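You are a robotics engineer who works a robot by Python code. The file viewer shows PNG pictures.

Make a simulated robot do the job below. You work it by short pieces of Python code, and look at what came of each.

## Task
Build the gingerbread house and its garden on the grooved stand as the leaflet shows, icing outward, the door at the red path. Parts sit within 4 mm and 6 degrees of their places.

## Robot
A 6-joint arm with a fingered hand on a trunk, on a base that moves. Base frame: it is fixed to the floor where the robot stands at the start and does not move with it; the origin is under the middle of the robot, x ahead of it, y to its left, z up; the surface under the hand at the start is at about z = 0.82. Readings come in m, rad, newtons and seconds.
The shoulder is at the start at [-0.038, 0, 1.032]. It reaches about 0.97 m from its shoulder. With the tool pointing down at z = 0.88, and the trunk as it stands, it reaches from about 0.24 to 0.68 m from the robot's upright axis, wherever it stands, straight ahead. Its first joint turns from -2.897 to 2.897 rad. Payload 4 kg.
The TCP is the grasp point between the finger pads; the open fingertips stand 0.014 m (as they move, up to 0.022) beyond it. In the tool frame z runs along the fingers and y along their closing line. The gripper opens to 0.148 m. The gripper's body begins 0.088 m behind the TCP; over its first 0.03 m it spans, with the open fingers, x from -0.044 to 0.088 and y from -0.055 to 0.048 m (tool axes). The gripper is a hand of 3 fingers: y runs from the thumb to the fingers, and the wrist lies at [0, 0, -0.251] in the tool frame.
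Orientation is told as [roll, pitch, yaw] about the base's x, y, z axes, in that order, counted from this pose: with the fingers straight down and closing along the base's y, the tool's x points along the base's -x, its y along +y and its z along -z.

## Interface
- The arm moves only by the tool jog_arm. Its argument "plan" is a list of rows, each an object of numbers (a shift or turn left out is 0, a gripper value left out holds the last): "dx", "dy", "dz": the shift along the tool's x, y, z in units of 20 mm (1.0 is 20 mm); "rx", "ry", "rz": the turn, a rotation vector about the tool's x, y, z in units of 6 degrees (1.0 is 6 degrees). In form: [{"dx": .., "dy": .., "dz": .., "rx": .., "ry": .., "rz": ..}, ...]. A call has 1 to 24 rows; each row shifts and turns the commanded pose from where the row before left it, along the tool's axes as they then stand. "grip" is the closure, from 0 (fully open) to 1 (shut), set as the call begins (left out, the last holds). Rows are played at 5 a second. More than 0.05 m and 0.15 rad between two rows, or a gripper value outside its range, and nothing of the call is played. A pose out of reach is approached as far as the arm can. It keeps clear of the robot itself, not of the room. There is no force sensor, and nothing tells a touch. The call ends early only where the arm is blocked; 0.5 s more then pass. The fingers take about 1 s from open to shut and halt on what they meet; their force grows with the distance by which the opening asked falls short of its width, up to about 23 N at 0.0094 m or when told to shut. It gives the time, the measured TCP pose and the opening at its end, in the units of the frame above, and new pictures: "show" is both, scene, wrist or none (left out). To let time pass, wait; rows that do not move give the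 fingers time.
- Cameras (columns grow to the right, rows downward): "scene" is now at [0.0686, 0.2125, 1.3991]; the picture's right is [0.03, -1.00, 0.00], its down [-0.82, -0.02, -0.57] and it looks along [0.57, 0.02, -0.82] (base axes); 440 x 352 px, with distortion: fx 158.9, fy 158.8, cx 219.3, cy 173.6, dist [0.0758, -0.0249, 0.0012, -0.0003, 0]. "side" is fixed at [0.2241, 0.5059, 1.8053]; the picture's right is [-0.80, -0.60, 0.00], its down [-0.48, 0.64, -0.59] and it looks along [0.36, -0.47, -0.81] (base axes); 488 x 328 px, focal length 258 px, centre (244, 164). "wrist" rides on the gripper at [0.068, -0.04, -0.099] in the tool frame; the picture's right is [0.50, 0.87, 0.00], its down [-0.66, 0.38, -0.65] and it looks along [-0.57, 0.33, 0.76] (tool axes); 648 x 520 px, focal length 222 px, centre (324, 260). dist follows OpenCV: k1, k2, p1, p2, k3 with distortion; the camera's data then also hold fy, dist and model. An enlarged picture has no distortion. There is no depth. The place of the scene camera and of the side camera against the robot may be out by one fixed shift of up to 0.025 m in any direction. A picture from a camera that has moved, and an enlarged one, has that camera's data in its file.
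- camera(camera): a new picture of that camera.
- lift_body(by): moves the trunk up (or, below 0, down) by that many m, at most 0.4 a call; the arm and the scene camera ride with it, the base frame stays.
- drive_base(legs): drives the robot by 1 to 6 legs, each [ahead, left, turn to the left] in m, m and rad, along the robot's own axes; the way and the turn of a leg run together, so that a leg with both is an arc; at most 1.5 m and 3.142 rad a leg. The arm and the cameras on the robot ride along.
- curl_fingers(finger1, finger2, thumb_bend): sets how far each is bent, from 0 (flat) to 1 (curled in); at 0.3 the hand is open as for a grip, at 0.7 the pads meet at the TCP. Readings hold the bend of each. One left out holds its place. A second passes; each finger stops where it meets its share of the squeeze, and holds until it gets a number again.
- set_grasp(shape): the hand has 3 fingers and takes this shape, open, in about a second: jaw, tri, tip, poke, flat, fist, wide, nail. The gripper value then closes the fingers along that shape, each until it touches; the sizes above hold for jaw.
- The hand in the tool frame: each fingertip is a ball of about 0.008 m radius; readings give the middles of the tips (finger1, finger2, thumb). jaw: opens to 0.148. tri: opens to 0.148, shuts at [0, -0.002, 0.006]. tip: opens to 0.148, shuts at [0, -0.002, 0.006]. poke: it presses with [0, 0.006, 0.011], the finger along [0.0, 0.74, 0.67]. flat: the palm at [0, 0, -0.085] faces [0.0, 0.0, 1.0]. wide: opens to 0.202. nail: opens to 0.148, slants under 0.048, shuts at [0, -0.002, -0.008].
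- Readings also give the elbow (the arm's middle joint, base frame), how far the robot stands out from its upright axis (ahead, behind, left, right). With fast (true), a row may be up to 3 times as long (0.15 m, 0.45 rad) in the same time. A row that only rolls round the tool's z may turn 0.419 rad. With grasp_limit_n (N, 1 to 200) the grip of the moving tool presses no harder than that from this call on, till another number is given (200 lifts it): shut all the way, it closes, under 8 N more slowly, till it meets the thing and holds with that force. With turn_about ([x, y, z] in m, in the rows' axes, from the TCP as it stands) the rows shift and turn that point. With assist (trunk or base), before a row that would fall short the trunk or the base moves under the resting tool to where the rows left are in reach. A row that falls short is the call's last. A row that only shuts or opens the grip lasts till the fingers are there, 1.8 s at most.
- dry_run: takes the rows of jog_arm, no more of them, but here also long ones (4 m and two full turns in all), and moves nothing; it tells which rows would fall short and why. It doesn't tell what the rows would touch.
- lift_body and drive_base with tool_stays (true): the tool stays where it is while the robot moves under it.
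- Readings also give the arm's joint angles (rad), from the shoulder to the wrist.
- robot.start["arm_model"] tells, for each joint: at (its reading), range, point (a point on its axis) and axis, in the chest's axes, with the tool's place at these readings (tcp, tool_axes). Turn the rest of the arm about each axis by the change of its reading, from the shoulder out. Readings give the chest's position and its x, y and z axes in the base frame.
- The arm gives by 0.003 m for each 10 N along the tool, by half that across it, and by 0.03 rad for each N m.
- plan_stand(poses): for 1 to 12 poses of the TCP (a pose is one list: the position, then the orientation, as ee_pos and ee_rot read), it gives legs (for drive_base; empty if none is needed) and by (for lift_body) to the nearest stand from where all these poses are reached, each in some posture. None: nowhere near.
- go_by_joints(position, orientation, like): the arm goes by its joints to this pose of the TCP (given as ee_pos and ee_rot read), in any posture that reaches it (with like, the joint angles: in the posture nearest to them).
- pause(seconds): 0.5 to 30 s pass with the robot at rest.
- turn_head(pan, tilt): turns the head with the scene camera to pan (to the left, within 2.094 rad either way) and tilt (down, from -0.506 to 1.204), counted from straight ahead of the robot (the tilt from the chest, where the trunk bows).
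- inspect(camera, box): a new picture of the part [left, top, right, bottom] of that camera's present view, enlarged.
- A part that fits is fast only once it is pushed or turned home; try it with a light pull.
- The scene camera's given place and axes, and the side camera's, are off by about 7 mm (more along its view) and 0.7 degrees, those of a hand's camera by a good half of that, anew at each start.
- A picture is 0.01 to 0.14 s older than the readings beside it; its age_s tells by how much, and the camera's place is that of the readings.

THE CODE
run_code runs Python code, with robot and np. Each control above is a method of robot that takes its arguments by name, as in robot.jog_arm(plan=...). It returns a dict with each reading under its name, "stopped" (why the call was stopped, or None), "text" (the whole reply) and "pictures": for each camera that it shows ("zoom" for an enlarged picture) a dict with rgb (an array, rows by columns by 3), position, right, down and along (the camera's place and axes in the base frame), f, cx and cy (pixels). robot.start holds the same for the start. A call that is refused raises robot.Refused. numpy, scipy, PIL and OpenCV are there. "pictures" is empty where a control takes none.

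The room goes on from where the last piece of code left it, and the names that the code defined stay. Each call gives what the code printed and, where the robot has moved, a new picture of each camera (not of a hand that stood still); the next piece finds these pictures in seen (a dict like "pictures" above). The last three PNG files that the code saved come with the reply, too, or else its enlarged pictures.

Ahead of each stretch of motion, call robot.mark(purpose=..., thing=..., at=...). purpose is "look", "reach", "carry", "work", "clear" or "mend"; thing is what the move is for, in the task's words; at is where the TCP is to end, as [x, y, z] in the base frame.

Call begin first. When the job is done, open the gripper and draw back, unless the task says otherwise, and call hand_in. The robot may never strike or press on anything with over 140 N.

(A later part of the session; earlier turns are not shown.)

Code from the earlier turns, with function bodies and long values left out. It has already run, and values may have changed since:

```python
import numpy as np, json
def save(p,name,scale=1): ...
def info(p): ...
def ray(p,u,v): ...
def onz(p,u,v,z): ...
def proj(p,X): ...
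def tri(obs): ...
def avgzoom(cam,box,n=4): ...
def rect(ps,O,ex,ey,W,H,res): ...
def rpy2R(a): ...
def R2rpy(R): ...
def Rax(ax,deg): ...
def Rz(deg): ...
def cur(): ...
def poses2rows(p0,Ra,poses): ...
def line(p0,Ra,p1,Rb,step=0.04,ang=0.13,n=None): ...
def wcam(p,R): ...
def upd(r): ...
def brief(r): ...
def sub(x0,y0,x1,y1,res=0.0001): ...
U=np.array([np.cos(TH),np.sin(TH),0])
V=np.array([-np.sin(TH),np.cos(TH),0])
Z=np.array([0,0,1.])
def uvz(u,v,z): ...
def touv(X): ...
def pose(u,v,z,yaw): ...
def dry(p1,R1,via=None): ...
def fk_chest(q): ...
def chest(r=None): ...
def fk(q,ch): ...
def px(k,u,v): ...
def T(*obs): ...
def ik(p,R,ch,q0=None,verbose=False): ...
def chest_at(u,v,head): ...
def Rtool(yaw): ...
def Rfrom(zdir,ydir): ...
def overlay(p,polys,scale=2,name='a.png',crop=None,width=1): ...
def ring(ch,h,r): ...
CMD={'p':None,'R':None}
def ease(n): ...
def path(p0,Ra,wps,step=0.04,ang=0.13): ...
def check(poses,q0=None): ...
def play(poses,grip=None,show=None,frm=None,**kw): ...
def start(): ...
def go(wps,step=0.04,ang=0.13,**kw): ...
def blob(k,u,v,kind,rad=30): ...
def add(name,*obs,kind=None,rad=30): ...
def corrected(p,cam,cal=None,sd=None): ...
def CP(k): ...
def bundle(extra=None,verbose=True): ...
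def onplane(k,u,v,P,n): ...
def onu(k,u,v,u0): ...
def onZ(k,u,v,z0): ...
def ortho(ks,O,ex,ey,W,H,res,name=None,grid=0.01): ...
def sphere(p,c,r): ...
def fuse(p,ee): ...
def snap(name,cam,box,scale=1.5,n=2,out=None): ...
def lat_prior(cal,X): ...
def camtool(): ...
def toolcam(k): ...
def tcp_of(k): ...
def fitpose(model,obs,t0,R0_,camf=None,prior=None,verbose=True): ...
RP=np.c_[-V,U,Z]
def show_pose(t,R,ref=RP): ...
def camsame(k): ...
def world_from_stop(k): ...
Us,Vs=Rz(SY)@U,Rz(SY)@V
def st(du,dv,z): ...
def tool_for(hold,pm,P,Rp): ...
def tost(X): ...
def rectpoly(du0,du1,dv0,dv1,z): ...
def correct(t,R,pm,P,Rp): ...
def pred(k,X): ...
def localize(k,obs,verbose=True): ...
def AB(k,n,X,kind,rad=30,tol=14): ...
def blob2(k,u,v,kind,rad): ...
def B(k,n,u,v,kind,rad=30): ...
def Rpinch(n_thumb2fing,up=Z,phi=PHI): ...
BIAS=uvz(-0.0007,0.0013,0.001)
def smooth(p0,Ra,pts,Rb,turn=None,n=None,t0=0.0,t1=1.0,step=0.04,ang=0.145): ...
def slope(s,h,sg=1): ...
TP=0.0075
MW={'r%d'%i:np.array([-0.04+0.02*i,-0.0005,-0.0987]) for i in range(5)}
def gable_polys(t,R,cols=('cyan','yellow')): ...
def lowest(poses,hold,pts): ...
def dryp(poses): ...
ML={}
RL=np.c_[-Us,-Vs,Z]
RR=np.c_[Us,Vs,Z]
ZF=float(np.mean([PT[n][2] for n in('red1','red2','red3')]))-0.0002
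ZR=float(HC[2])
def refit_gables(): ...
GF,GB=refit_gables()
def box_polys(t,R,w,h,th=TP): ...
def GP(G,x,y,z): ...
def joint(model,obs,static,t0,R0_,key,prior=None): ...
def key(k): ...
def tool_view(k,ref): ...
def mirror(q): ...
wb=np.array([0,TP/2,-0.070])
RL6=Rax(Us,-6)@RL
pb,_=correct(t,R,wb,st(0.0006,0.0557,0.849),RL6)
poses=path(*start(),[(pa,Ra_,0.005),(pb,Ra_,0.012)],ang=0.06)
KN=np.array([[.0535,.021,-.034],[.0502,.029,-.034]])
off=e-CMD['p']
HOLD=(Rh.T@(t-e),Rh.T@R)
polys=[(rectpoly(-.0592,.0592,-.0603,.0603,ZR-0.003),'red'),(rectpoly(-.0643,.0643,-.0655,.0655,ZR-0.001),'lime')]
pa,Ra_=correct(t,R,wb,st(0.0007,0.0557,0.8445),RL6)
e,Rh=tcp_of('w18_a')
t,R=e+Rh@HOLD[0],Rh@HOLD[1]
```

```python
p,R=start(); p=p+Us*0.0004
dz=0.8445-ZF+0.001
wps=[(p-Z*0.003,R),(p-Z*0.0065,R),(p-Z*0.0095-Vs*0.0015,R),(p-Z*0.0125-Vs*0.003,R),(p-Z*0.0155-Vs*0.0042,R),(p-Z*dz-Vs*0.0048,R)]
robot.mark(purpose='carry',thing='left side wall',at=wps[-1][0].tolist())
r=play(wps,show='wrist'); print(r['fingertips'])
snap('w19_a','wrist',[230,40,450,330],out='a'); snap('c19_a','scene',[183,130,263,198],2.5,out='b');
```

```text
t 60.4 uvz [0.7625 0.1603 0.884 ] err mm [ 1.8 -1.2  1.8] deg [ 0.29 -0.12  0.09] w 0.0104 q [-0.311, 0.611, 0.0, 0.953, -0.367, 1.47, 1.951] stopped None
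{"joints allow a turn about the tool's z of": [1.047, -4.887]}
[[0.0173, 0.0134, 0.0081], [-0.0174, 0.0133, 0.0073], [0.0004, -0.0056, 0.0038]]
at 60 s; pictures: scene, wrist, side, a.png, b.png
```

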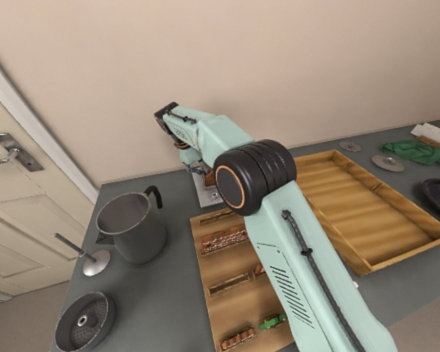

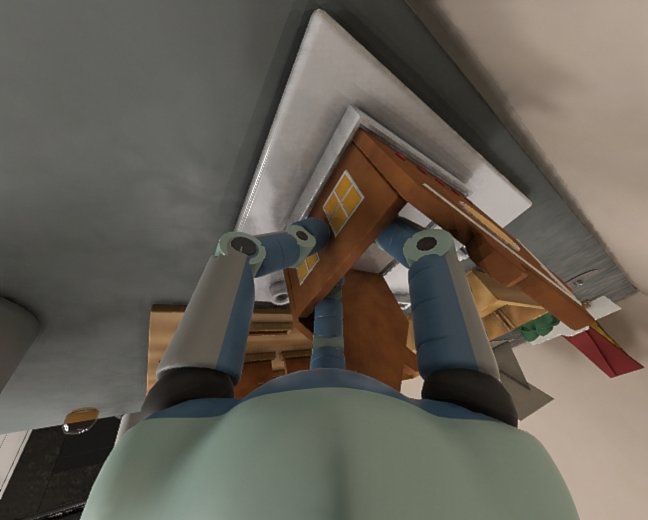

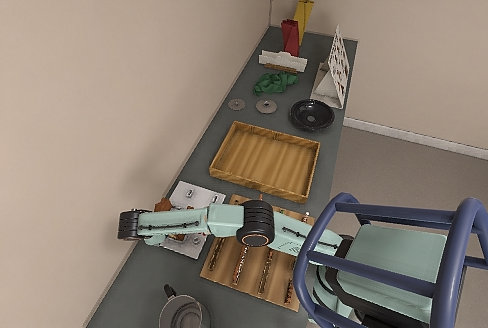

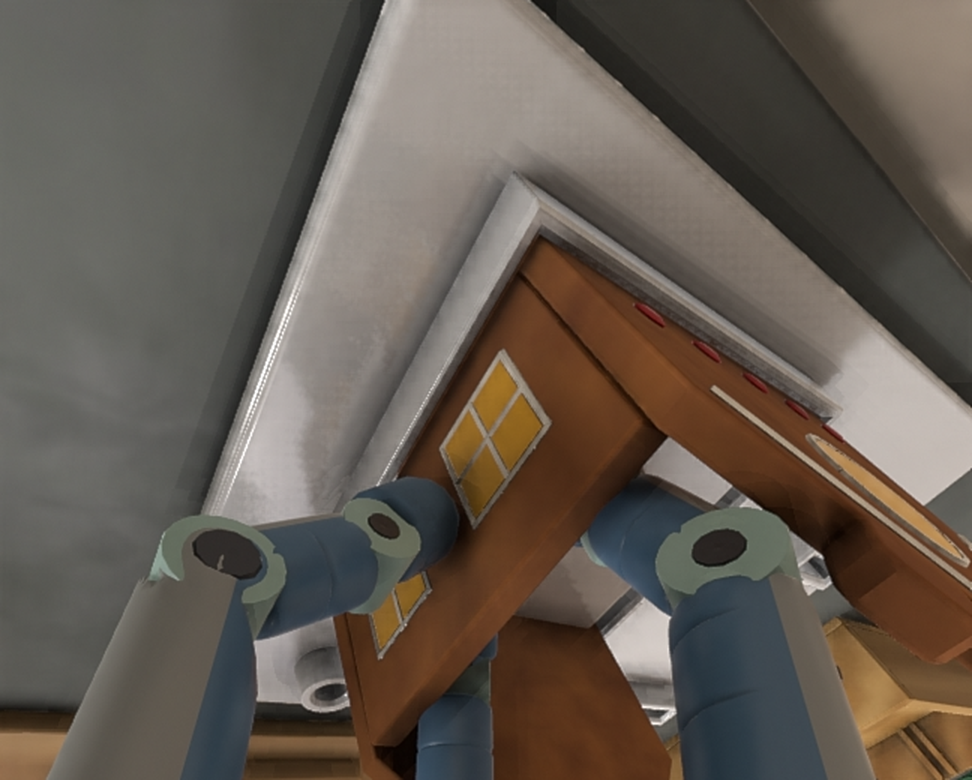

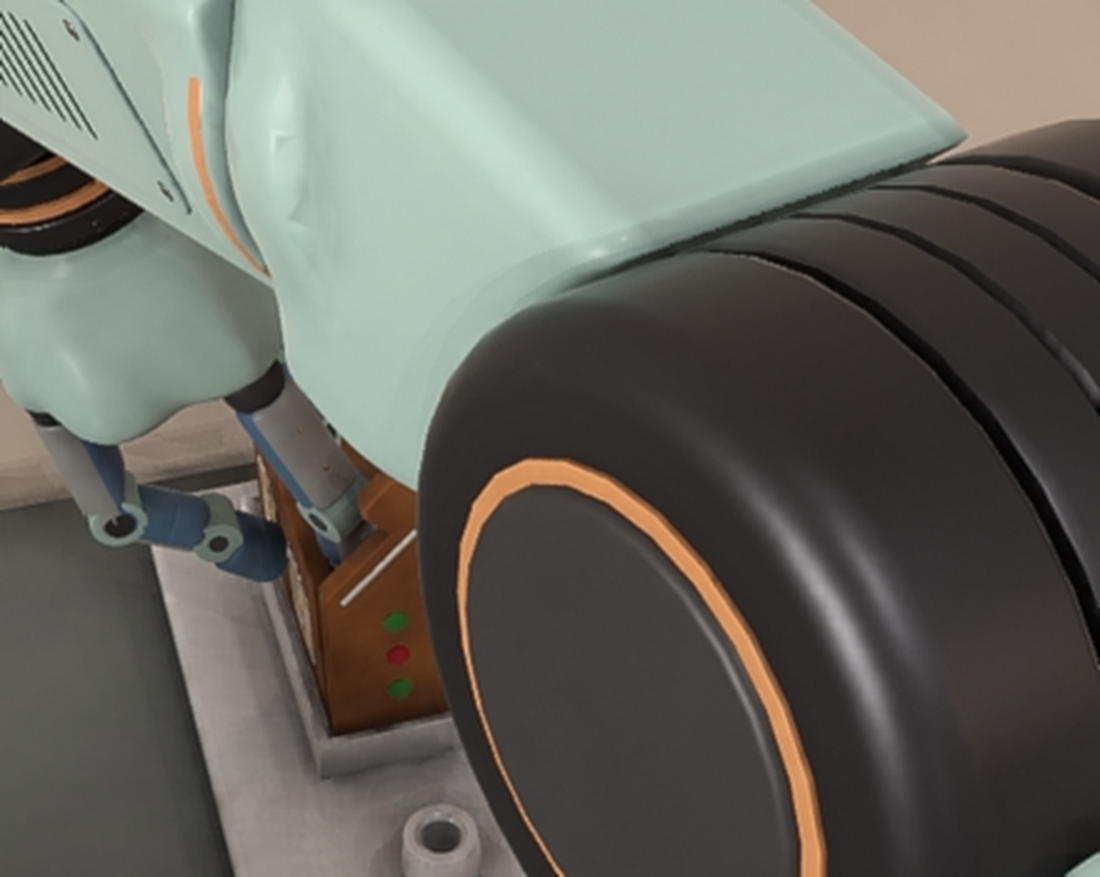

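```python
robot.mark(purpose='clear',thing='left side wall',at=(CMD['p']+Z*0.06).tolist())
r=upd(robot.curl_fingers(thumb_bend=0.55)); print(r['t'],r['fingertips'],r['bend'],r['gripper_width'])
ob=[('c1_b','aTL',126,562),('c1_b','aTR',226,501),('c1_b','aBR',234,551),('c1_b','aBL',139,613),('c1_b','bTL',294,457),('c1_b','bTR',384,396),('c1_b','bBR',388,449),('c1_b','bBL',301,506),
    ('w14_a','aBL',329,538),('w14_a','aTL',328,598),('w14_a','aTR',301,650),('w14_a','aBR',300,598),('w14_a','bBL',281,627),('w14_a','bTR',256,730),('w14_a',(-.0493,TP,0),372,624)]
WR=fitpose(ML,ob,uvz(0.365,0.05,0.894),RP); show_pose(*WR)
snap('w20_a','wrist',[230,40,450,330],out='a');
```

```text
61.5 [[0.0159, 0.0084, 0.0081], [-0.0156, 0.009, 0.008], [0.0002, -0.0235, 0.0044]] [0.64, 0.64, 0.6] 0.0201
res [0.6, 1.1, 0.5, 0.9, 1.6, 0.2, 0.3, 0.5, 1.8, 1.3, 2.6, 6.8, 1.6, 2.1, 0.8]
sd [0.49 0.33 0.55 0.41 0.62 0.38]
uvz [0.3655 0.0591 0.8944] rot about u,v,z [ 0.19 -0.27  0.46]
at 61 s; pictures: scene, wrist, side, a.png
```

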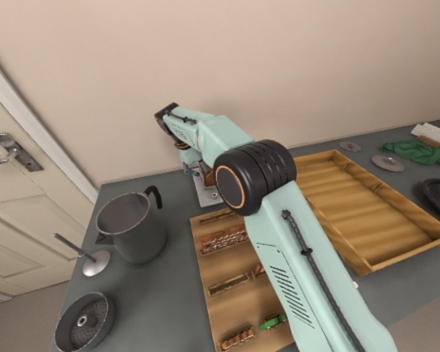

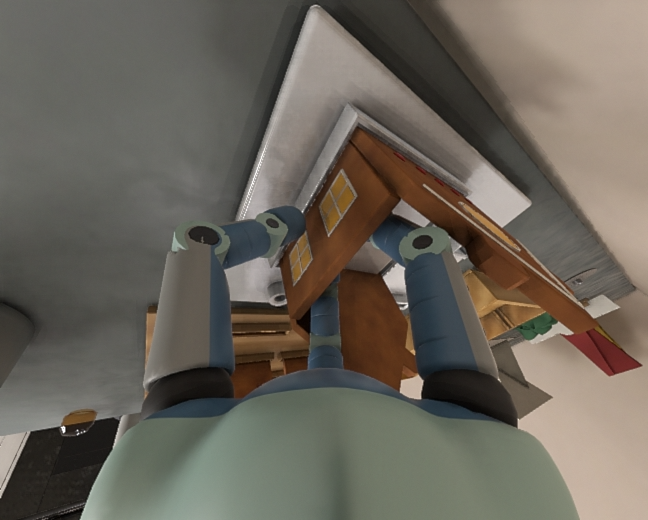

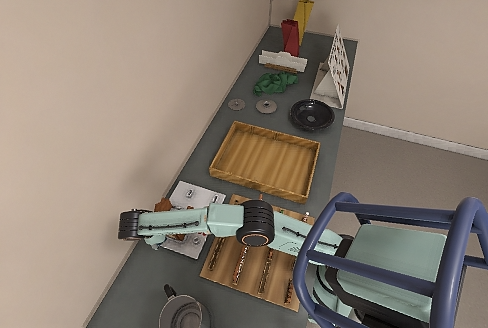

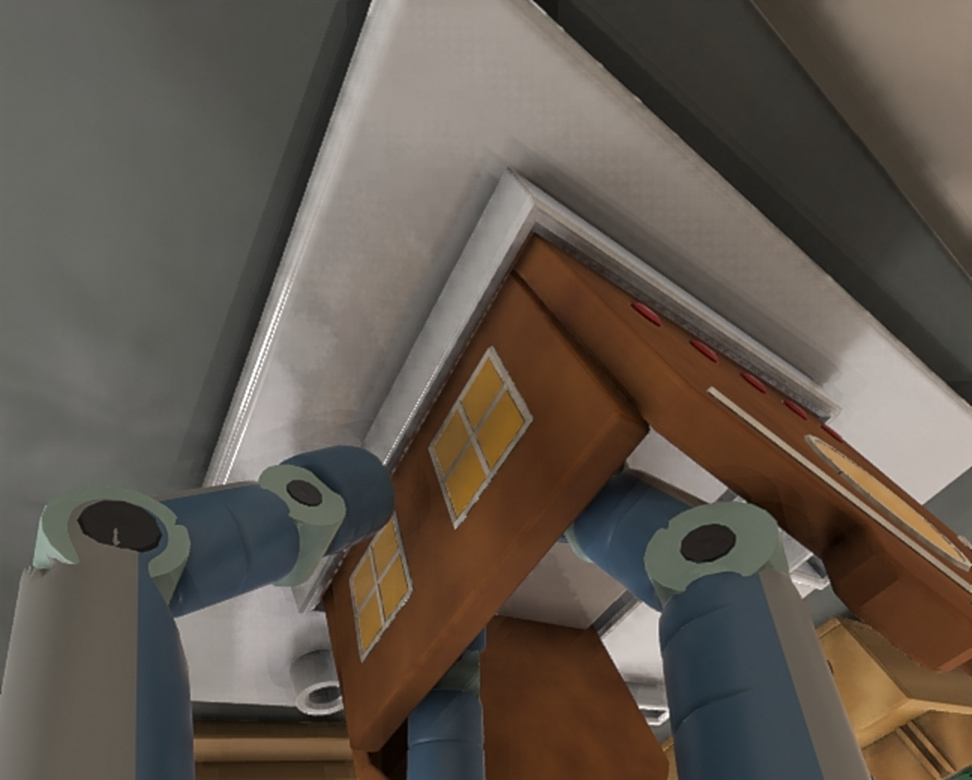

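```python
p,R=start(); piv=p+R@np.array([0,0.010,-0.014])
def about(p,R,piv,ax,deg): Q=Rax(ax,deg); return piv+Q@(p-piv),Q@R
p1,R1=about(p,R,piv,Us,-9); p1=p1-Vs*0.0025+Z*0.002
poses=line(p,R,p1,R1,n=2)+line(p1,R1,p1+Z*0.036,R1,n=3)
print(check(poses))
r=play(poses); print(r['fingertips'])
snap('w21_a','wrist',[230,40,450,330],out='a')
p,R=start()
RwR=Rpinch(U,phi=3.0); ph=uvz(0.367,0.059,0.94)+BIAS
poses=smooth(p,R,[p+Z*0.10+V*0.01,uvz(0.66,0.16,1.05),uvz(0.40,0.06,1.06),ph],RwR,turn=90,t0=0.1,t1=0.9,step=0.042)
FT=np.array([[.04,.02,.016],[-.04,.02,.016],[0,-.04,.016]])
print(len(poses),check(poses),dryp(poses+[(ph-Z*0.06,RwR)]))
for q,Q in poses: print(tost(q+FT@Q.T).round(3).ravel())
```

```text
{'err': np.float64(0.0), 'qmin': array([-0.37,  0.64,  0.  ,  0.82, -0.52,  1.51,  1.97]), 'qmax': array([-0.34,  0.66,  0.  ,  0.93, -0.44,  1.64,  2.01]), 'qend': array([-0.37,  0.65,  0.  ,  0.82, -0.52,  1.64,  1.97])}
t 62.8 uvz [0.7624 0.1543 0.9198] err mm [ 1.8 -2.2  0.2] deg [ 0.12  0.1  -0.09] w 0.0275 q [-0.361, 0.656, 0.0, 0.813, -0.515, 1.641, 1.962] stopped None
{"joints allow a turn about the tool's z of": [1.047, -4.887]}
[[0.0138, 0.0052, 0.007], [-0.014, 0.0052, 0.0066], [0.0009, -0.0352, 0.0059]]
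14 {'err': np.float64(0.0), 'qmin': array([-0.39, -0.66,  0.  ,  0.76, -0.52,  1.13,  0.01]), 'qmax': array([-0.02,  0.62,  0.  ,  2.39, -0.  ,  1.71,  1.92]), 'qend': array([-0.02, -0.66,  0.  ,  2.39, -0.  ,  1.13,  0.01])} every row is in reach

[ 0.032  0.035  0.952 -0.048  0.034  0.952 -0.008  0.088  0.925]
[ 0.023  0.04   0.971 -0.056  0.029  0.971 -0.024  0.088  0.946]
[ 0.007  0.044  0.987 -0.07   0.022  0.987 -0.046  0.086  0.964]
[-0.015  0.046  1.    -0.088  0.014  1.    -0.074  0.081  0.979]
[-0.044  0.046  1.01  -0.112  0.004  1.01  -0.107  0.073  0.991]
[-0.078  0.043  1.017 -0.14  -0.007  1.017 -0.145  0.063  0.999]
[-0.116  0.039  1.02  -0.171 -0.019  1.02  -0.186  0.049  1.005]
[-0.157  0.033  1.02  -0.203 -0.032  1.02  -0.228  0.035  1.007]
[-0.199  0.026  1.017 -0.236 -0.044  1.017 -0.27   0.019  1.006]
[-0.241  0.019  1.011 -0.269 -0.056  1.011 -0.31   0.002  1.001]
[-0.282  0.011  0.999 -0.3   -0.067  0.999 -0.35  -0.014  0.992]
[-0.321  0.004  0.983 -0.328 -0.075  0.983 -0.384 -0.03   0.978]
[-0.353 -0.002  0.961 -0.352 -0.082  0.961 -0.413 -0.043  0.958]
[-0.373 -0.006  0.926 -0.372 -0.086  0.926 -0.432 -0.047  0.923]
at 63 s; pictures: scene, wrist, side, a.png
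```

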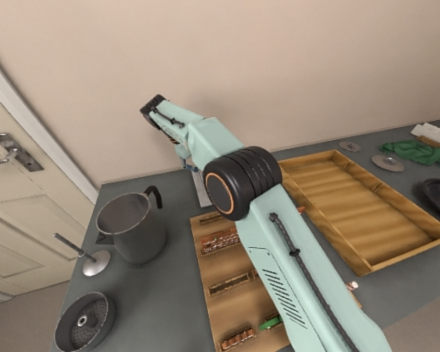

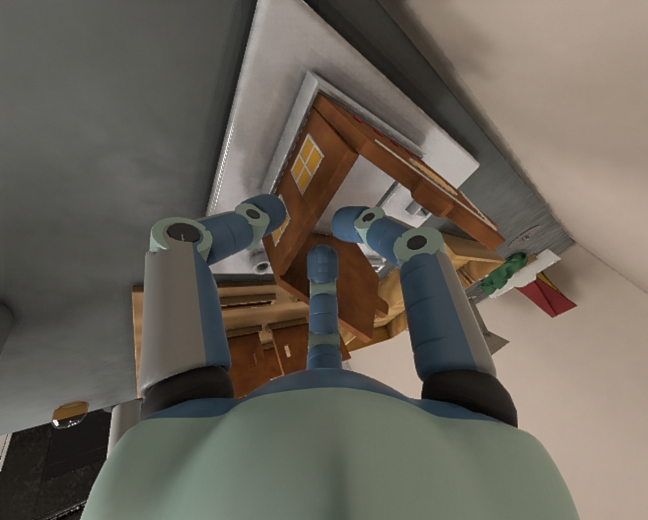

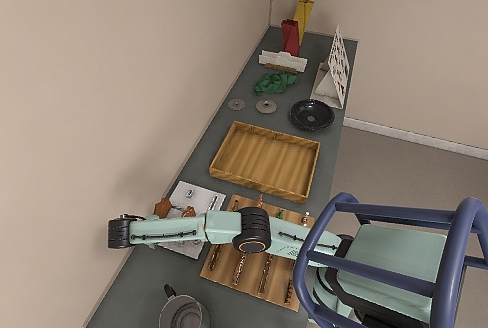

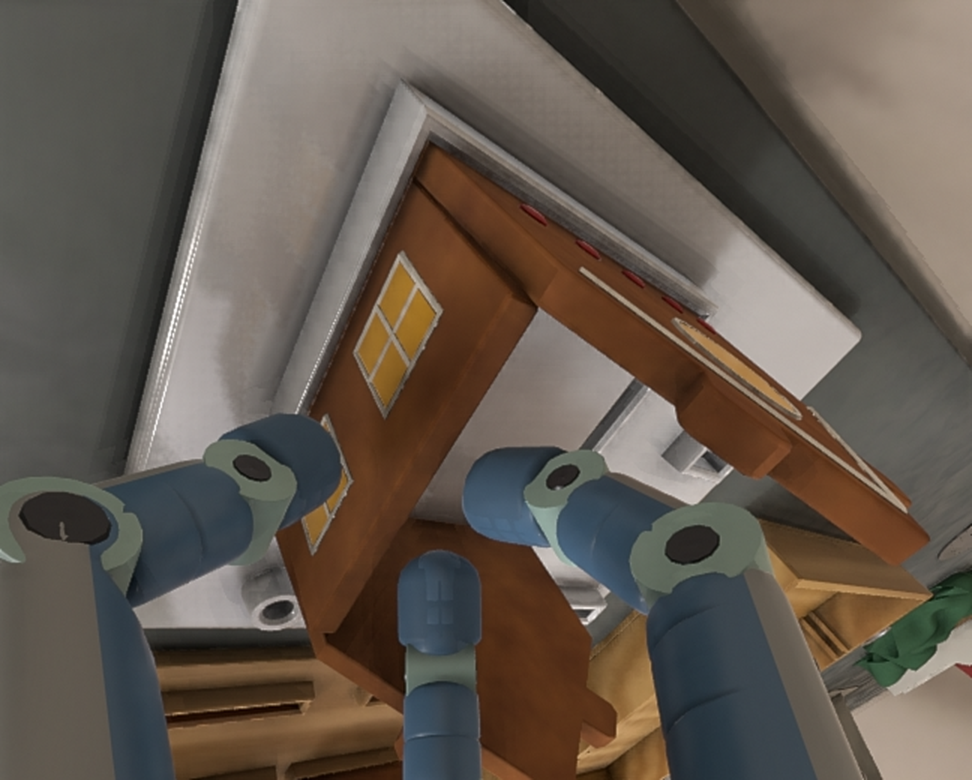

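```python
robot.mark(purpose='reach',thing='right side wall',at=(ph-Z*0.06).tolist())
r=play(poses,show='wrist')
snap('w22_a','wrist',[240,90,400,320],out='a')
snap('c22_a','scene',[188,135,258,195],2.5,out='b')
snap('s22_a','side',[138,183,218,247],2,out='c')
snap('w22_b','wrist',[130,0,290,230]);
```

```text
t 66.1 uvz [0.3667 0.0603 0.941 ] err mm [0.4 0.  0. ] deg [ 0.17  0.02 -0.19] w 0.0275 q [-0.005, -0.654, 0.0, 2.386, 0.003, 1.134, 0.003] stopped None
{"joints allow a turn about the tool's z of": [2.967, -2.967]}
at 66 s; pictures: scene, wrist, side, a.png, b.png, c.png
```

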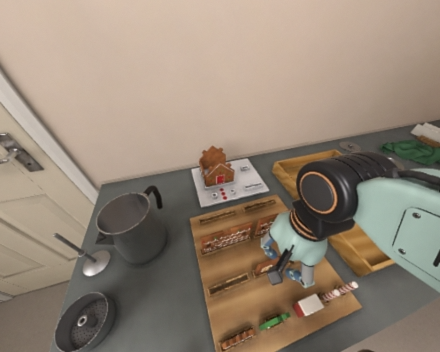

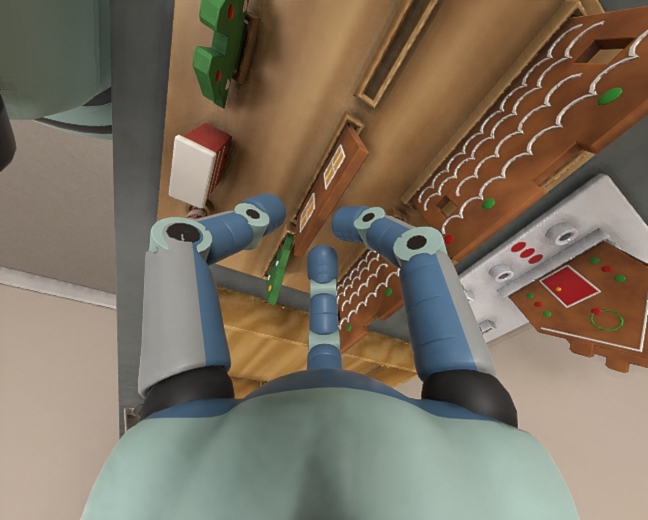

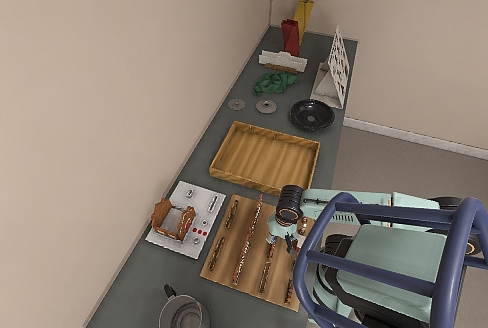

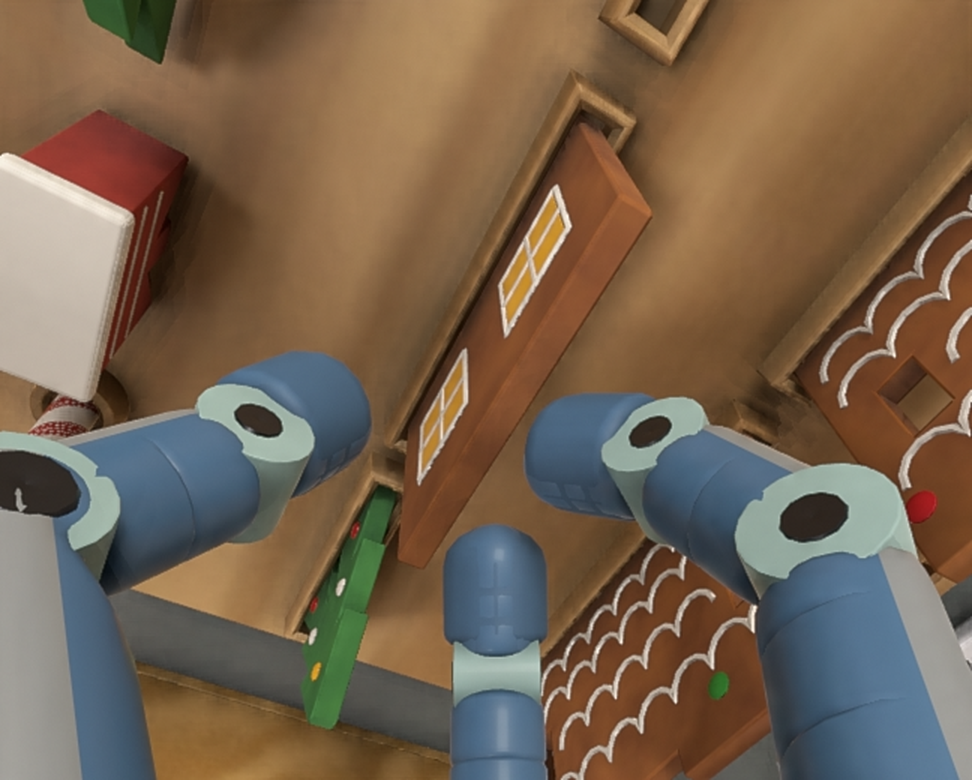

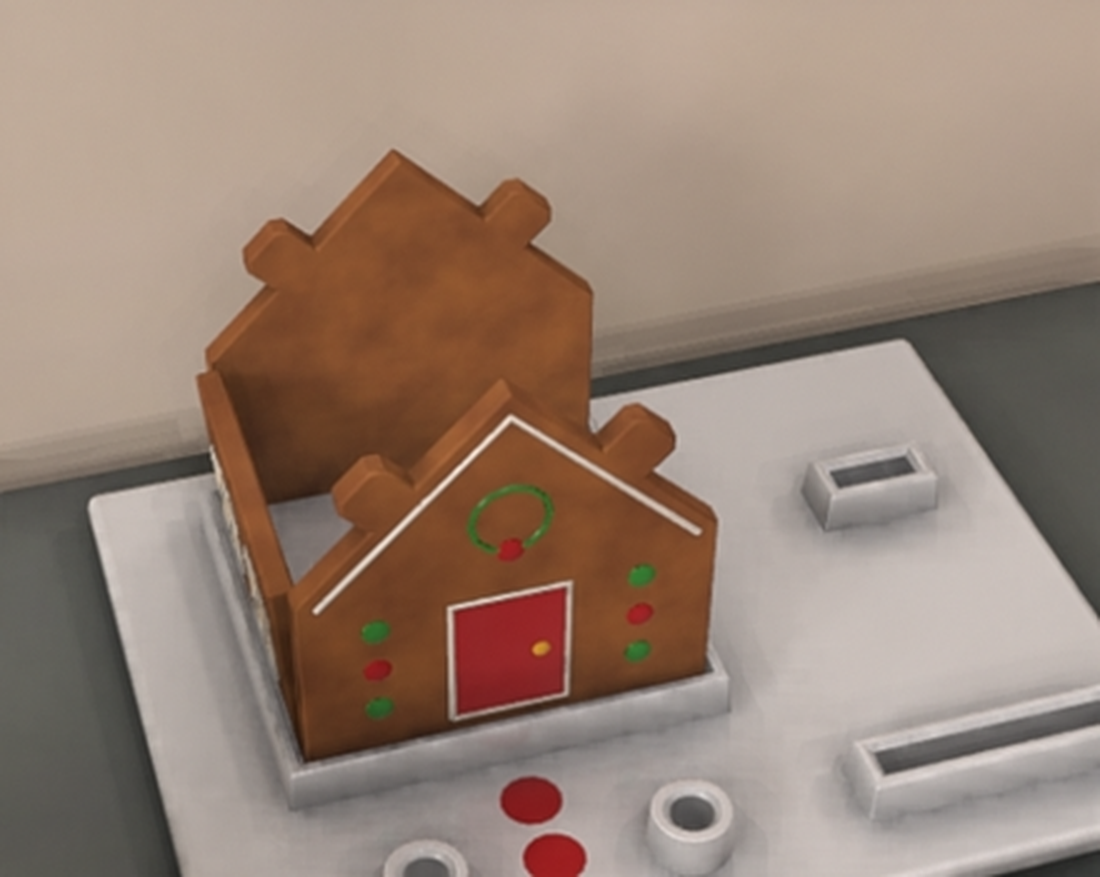

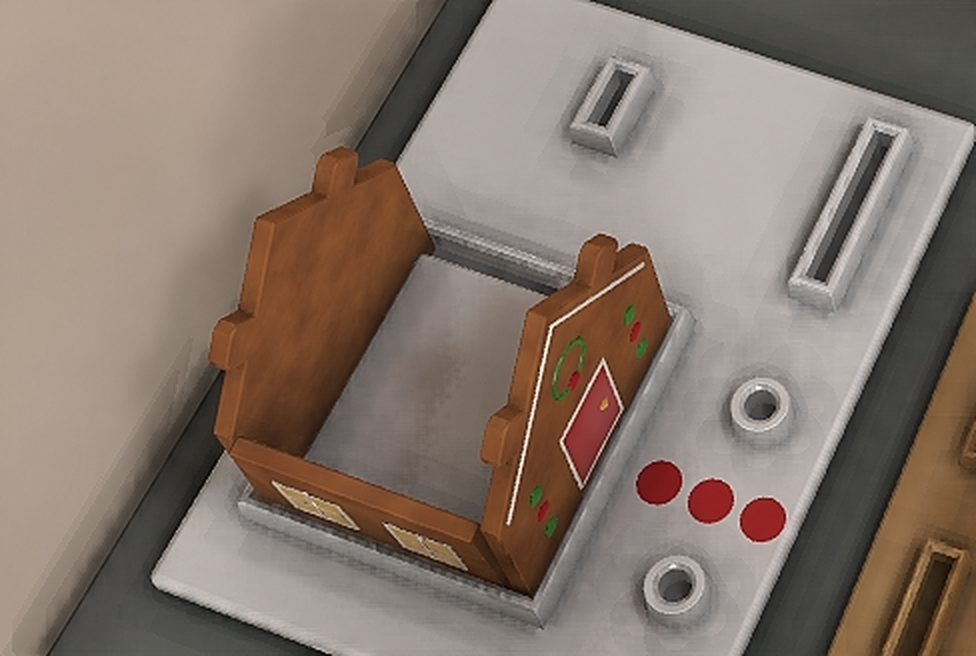

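```python
localize('c22_a',[B('c22_a','red1',531,801,'red',50),('c22_a','sockR',691,810),('c22_a','treeslot',874,469),('c22_a','st_BR',905,340)])
ob=[('s22_a','aTL',274,482),('s22_a','aTR',338,505),('s22_a','aBR',359,529),('s22_a','bTL',385,523),('s22_a','bTR',449,545),('s22_a','bBR',468,570),('c22_a',(-.0493,0,0),195,375),('c22_a',(-.0493,TP,0),215,371),
    ('w21_a','aBL',402,254),('w21_a','aTL',440,313),('w21_a','aTR',386,414),('w21_a','aBR',356,351),('w21_a','bTR',314,552)]
static=[('w21_a','st_BR',860,337),('w21_a','sockL',276,609),('w21_a',GP(GB,*MW['r4']),533,214),('w21_a',GP(GB,*MW['r3']),587,249),('w21_a',GP(GB,0,TP,-.0004),903,562),('w21_a',GP(GB,.0595,TP,-.0597),540,306)]
WL=joint(ML,ob,static,st(0.0006,0.0595,ZF+0.070),RL,key('w21_a')); show_pose(*WL,RL); print(tost([GP(WL,0,TP/2,z) for z in(0,-.035,-.07)]),ZF)
ob=[('c1_b','aTL',126,562),('c1_b','aTR',226,501),('c1_b','aBR',234,551),('c1_b','aBL',139,613),('c1_b','bTL',294,457),('c1_b','bTR',384,396),('c1_b','bBR',388,449),('c1_b','bBL',301,506),
 ('w22_a','aBL',557,188),('w22_a','aTL',569,228),('w22_a','aTR',506,332),('w22_a','aBR',501,287),('w22_a','bBL',465,352),('w22_a','bTR',421,480),('w22_a',(-.0493,TP,0),653,212)]
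WR=joint(ML,ob,[B('w22_a','rL_redR',921,507,'red'),B('w22_a','rR_gL',718,685,'green')],*WR,key('w22_a')); show_pose(*WR)
e,Rh=tcp_of('w22_a'); print(touv(e),touv(CMD['p']))
```

```text
c22_a shift [-0.  -0.  -0.3  0.1  0.2  0. ] res [0.24 0.32 0.72 0.32]
res [0.1 0.7 1.1 0.6 0.6 1.4 0.1 2.1 0.7 0.8 0.7 0.3 0.8 1.1 2.7 2.6 2.6 6.1 2.6] stop [-0.5  2.7 -0.9 -0.7 -1.4  0.7]
uvz [0.7624 0.164  0.8965] rot about u,v,z [-4.75 -0.38  0.38]
[[0.001  0.0606 0.8968]
 [0.0013 0.0577 0.8619]
 [0.0016 0.0549 0.827 ]] 0.8270539826197848
res [1.  1.  0.3 1.1 1.3 0.3 0.5 0.6 0.6 1.2 0.6 1.4 0.4 1.1 0.8 0.8 0.3] stop [-0.1  0.4  0.2  0.7  0.1 -0.8]
uvz [0.366  0.0589 0.8924] rot about u,v,z [-0.12 -0.94  0.28]
[0.3669 0.06   0.9412] [0.3663 0.0603 0.941 ]
at 66 s; pictures: none, as the robot has not moved
```

```python
pg=CMD['p']+(uvz(0.3672,0.0589,0.8795)-e)
poses=path(*start(),[(pg+Z*0.045,RwR,0.009),(pg+Z*0.02,RwR,0.03),(pg,RwR,0.018)]); print(dryp(poses))
robot.mark(purpose='reach',thing='right side wall',at=pg.tolist())
r=play(poses,grip=0.6)
r=upd(robot.curl_fingers(finger1=0.66,finger2=0.66,thumb_bend=0.78)); print(r['t'],r['fingertips'],r['bend'],r['gripper_width'])
snap('w23_b','wrist',[60,0,260,260]);snap('w23_a','wrist',[240,90,400,320],out='a');
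```

```text
every row is in reach

t 67.5 uvz [0.3667 0.0593 0.881 ] err mm [0.  0.1 1.7] deg [ 0.17  0.13 -0.31] w 0.0592 q [0.003, -0.574, 0.0, 2.522, 0.005, 0.918, -0.005] stopped None
{"joints allow a turn about the tool's z of": [2.967, -2.967]}
68.7 [[0.0192, 0.0109, 0.0073], [-0.0181, 0.0103, 0.0078], [-0.0001, -0.0108, 0.0031]] [0.62, 0.62, 0.67] 0.0131
at 69 s; pictures: scene, wrist, side, a.png
```

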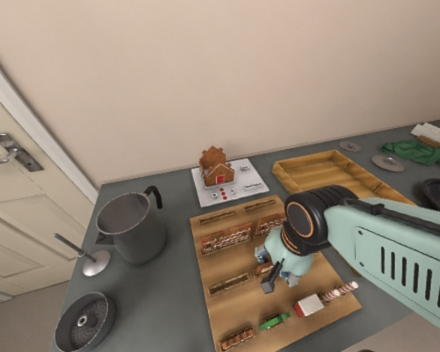

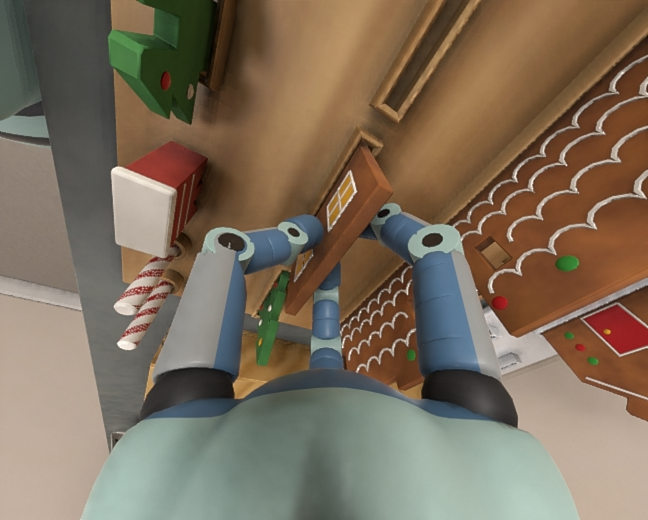

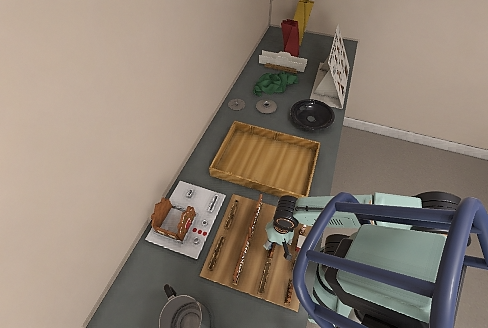

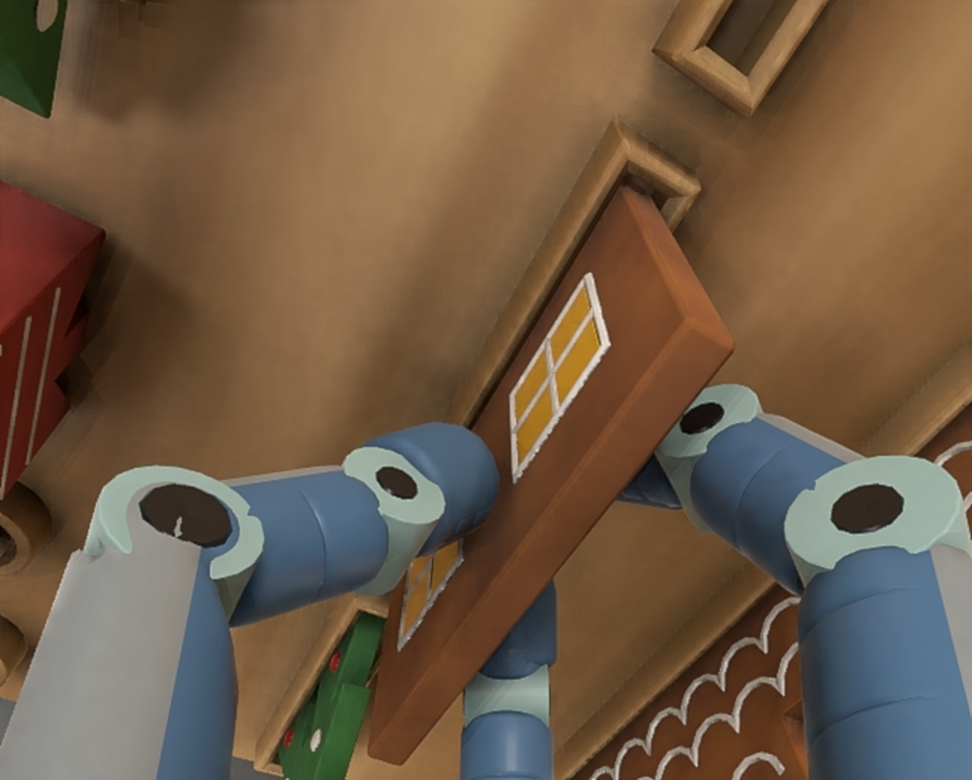

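```python
RR6=Rax(Us,6)@RR; print(tost(st(0,0,0)+RR6[:,2]))
p2,R2=tool_for(HOLD,wb,st(0.0006,-0.0575,0.922),RR6); p2=p2+BIAS
p,R=start(); pu=p+Z*0.022
poses=line(p,R,pu,R,n=2)+smooth(pu,R,[pu+Z*0.13,uvz(0.37,0.05,1.05),uvz(0.6,0.02,1.03),p2+Z*0.06,p2],R2,turn=90,t0=0.2,t1=0.85,step=0.04)
Ls=np.array(lowest(poses,HOLD,[(-.05,0,-.07),(.05,0,-.07)])); print(Ls.reshape(len(poses),-1).round(3)); txt=dryp(poses); print(txt,check(poses))
assert 'every row' in txt
robot.mark(purpose='carry',thing='right side wall',at=(p2-Z*0.095).tolist())
r=play(poses,show='wrist'); print(r['fingertips'])
snap('w24_a','wrist',[230,40,450,330],out='a')
snap('c24_a','scene',[190,125,270,195],2.5,out='b')
snap('s24_a','side',[138,183,218,247],2,out='c');
```

```text
[ 0.     -0.1045  0.9945]
[[ 0.359  0.109  0.834  0.359  0.009  0.834]
 [ 0.359  0.109  0.845  0.359  0.009  0.845]
 [ 0.36   0.109  0.883  0.36   0.009  0.883]
 [ 0.366  0.107  0.921  0.367  0.007  0.921]
 [ 0.379  0.103  0.945  0.387  0.003  0.945]
 [ 0.391  0.098  0.957  0.413  0.001  0.957]
 [ 0.409  0.093  0.965  0.444 -0.001  0.965]
 [ 0.432  0.087  0.971  0.48  -0.001  0.971]
 [ 0.461  0.08   0.974  0.52  -0.     0.974]
 [ 0.493  0.074  0.976  0.562  0.002  0.976]
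 [ 0.527  0.067  0.975  0.606  0.005  0.975]
 [ 0.562  0.061  0.974  0.648  0.01   0.974]
 [ 0.597  0.054  0.971  0.69   0.016  0.971]
 [ 0.63   0.049  0.966  0.727  0.023  0.966]
 [ 0.659  0.043  0.961  0.758  0.031  0.961]
 [ 0.687  0.04   0.951  0.787  0.038  0.951]
 [ 0.709  0.041  0.923  0.809  0.039  0.923]]
every row is in reach
 {'err': np.float64(0.0), 'qmin': array([-0.01, -0.66,  0.  ,  0.84, -0.  ,  0.95, -1.74]), 'qmax': array([0.21, 0.52, 0.  , 2.5 , 0.36, 1.64, 0.  ]), 'qend': array([ 0.19,  0.52,  0.  ,  0.84,  0.35,  1.62, -1.73])}
t 72.6 uvz [0.7604 0.0297 0.9784] err mm [ 1.4 -2.5 -0.5] deg [ 0.04  0.18 -0.11] w 0.009 q [0.192, 0.527, 0.0, 0.822, 0.354, 1.627, -1.731] stopped None
{"joints allow a turn about the tool's z of": [4.712, -1.222]}
[[0.0143, 0.0084, 0.0067], [-0.0152, 0.0093, 0.0068], [0.0, -0.009, 0.006]]
at 73 s; pictures: scene, wrist, side, a.png, b.png, c.png
```

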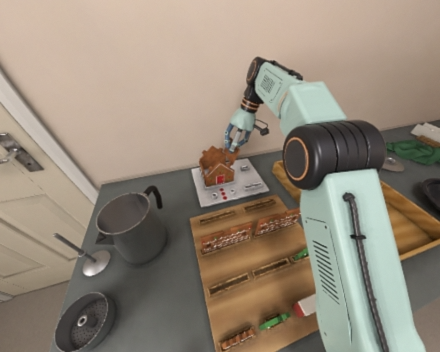

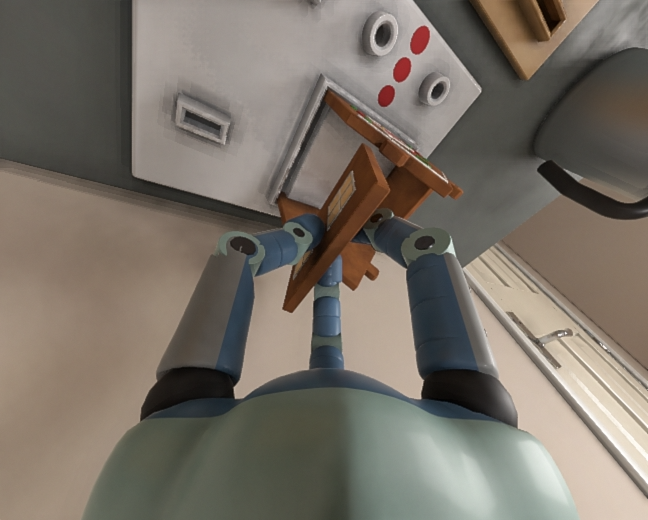

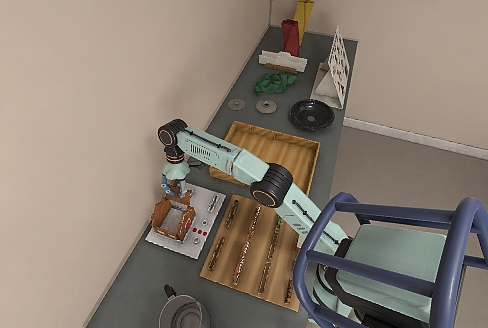

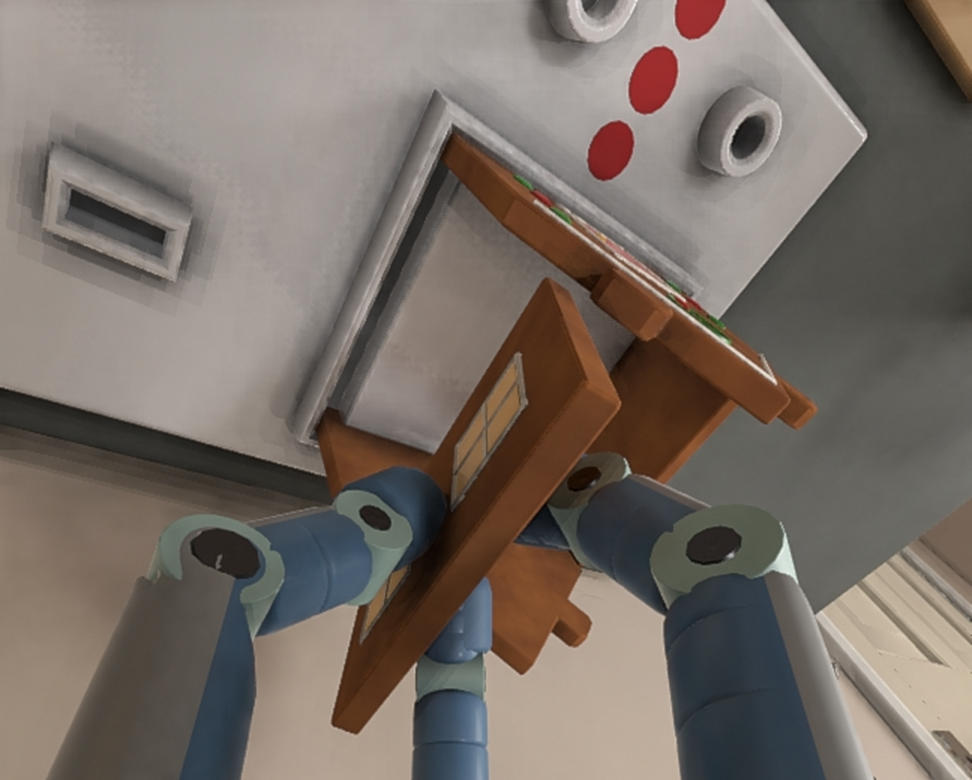

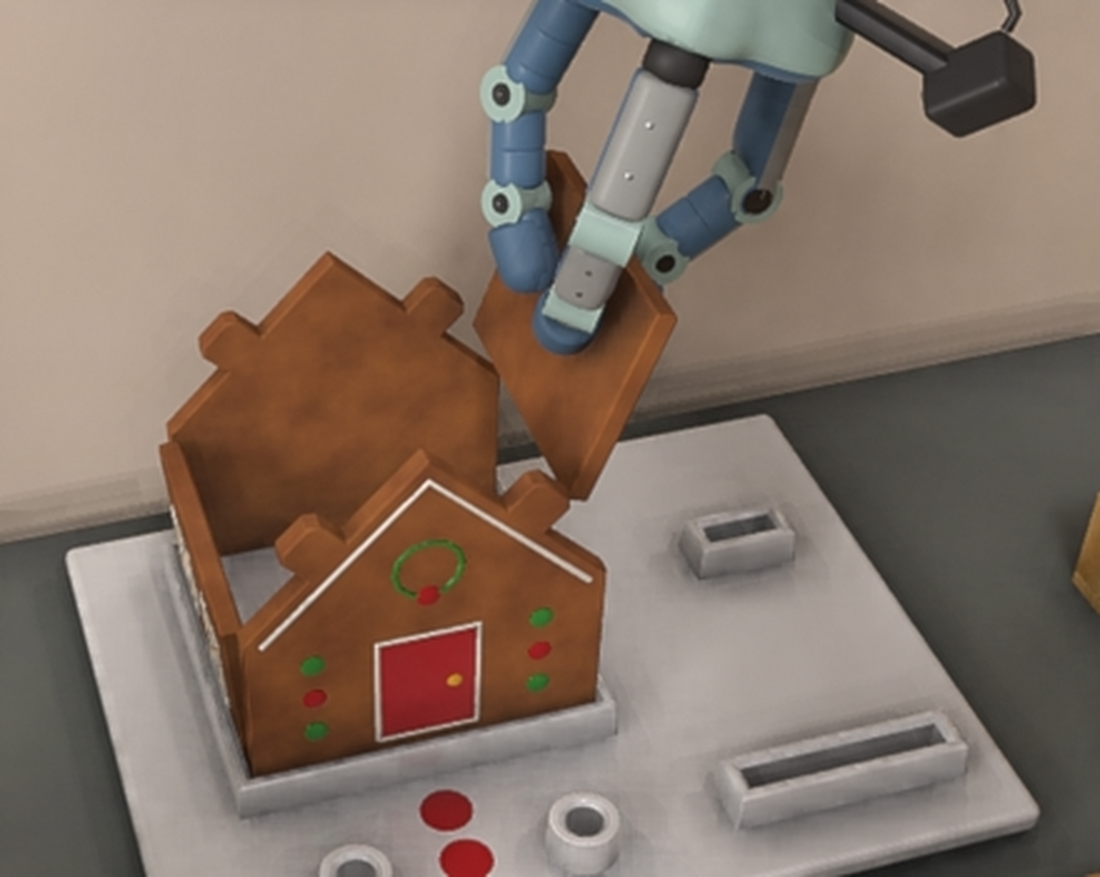

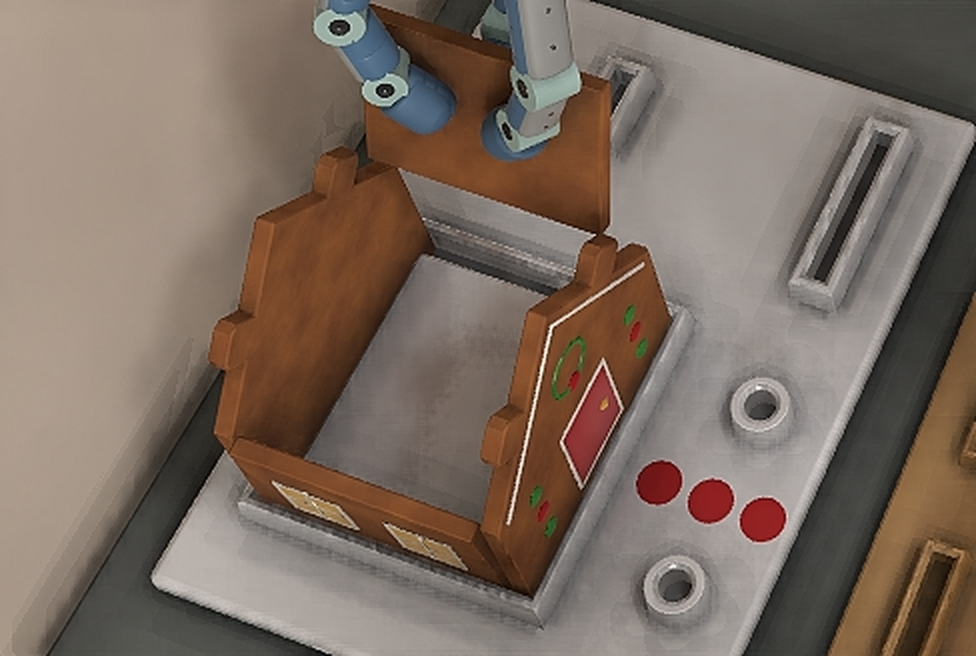

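```python
localize('c24_a',[B('c24_a','red1',446,810,'red',45),('c24_a','sockR',584,820),('c24_a','treeslot',738,526),('c24_a','st_BR',766,415),('c24_a','fslot',842,757)])
ob=[('w24_a','aBL',519,355),('w24_a','aTL',526,403),('w24_a','aTR',453,510),('w24_a','aBR',456,451),('w24_a','bTR',362,638),('w24_a',(-.0493,TP,0),621,403),('w24_a',(.0493,0,0),331,724),('w24_a',(.0493,TP,0),356,735),('w24_a',(-.0493,0,-.07),546,275),
 ('c24_a',(.0493,TP,-.07),473,323),('c24_a',(-.0493,TP,-.07),571,498),('c24_a',(-.0493,0,-.07),587,500),('c24_a',(-.0493,0,0),678,320),('c24_a',(.0493,0,0),567,153),
 ('s24_a',(-.0493,TP,-.07),601,234),('s24_a',(.0493,TP,-.07),367,157),('s24_a',(-.0493,0,0),611,81)]
static=[B('w24_a','red1',610,150,'red',45),B('w24_a','red2',653,79,'red',48),('w24_a','sockL',751,136),('w24_a','treeslot',114,223),('w24_a',GP(GB,0,0,-.0004),525,674),('w24_a',GP(GF,0,TP,-.0004),766,422),('w24_a',GP(GF,0,-.0005,-.007),775,383),('w24_a',GP(GB,.0595,TP,-.0597),581,571)]
e,Rh=tcp_of('w24_a')
t,R=joint(ML,ob,static,e+Rh@np.array([0,-.004,-.013]),Rax(Us,11)@Rh@HOLD[1],key('w24_a')); show_pose(t,R,RR)
e,Rh=tcp_of('w24_a'); HOLD=(Rh.T@(t-e),Rh.T@R); print(HOLD, touv(e))
print('bottom',tost([t+R@np.array([x,TP/2,-0.070]) for x in(-.0493,0,.0493)]))
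q24=tool_view('c24_a','w24_a'); qw=toolcam('w24_a'); qs=tool_view('s24_a','w24_a')
print('inner PIP',tri([(q24,*px('c24_a',502,94)),(qs,*px('s24_a',339,27))]),tri([(qs,*px('s24_a',339,27)),(mirror(qs),*px('s24_a',522,89))]))
overlay(CP('w24_a'),box_polys(t,R,.0986,.070)+gable_polys(*GB)+gable_polys(*GF),2,'a.png');
```

```text
c24_a shift [ 0.1 -0.  -0.3  0.   0.2 -0.6] res [0.08 0.24 0.64 0.56 0.72]
res [1.4 1.5 1.8 2.8 2.5 1.5 1.2 1.  0.3 1.4 2.4 1.2 1.  0.4 1.6 0.4 0.5 0.2 0.6 0.5 2.7 2.5 0.4 1.3 1.8] stop [ 1.4 -1.6 -1.   0.3  0.4  0.1]
uvz [0.7607 0.0187 0.9867] rot about u,v,z [21.46 -0.02 -0.23]
(array([ 0.0002, -0.0056, -0.0116]), array([[-1.    ,  0.0023, -0.004 ],
       [ 0.0025,  0.9984, -0.0566],
       [ 0.0039, -0.0566, -0.9984]])) [0.7612 0.0276 0.9774]
bottom [[-0.0479 -0.0517  0.9232]
 [ 0.0014 -0.0518  0.9229]
 [ 0.0507 -0.0519  0.9226]]
inner PIP (array([-0.0361,  0.0311, -0.0335]), [0.00015003288407372254, 0.0001500328840737651]) (array([-0.036 ,  0.0316, -0.0335]), [0.00011947682358724745, 0.00011947682358720376])
at 73 s; pictures: a.png
```

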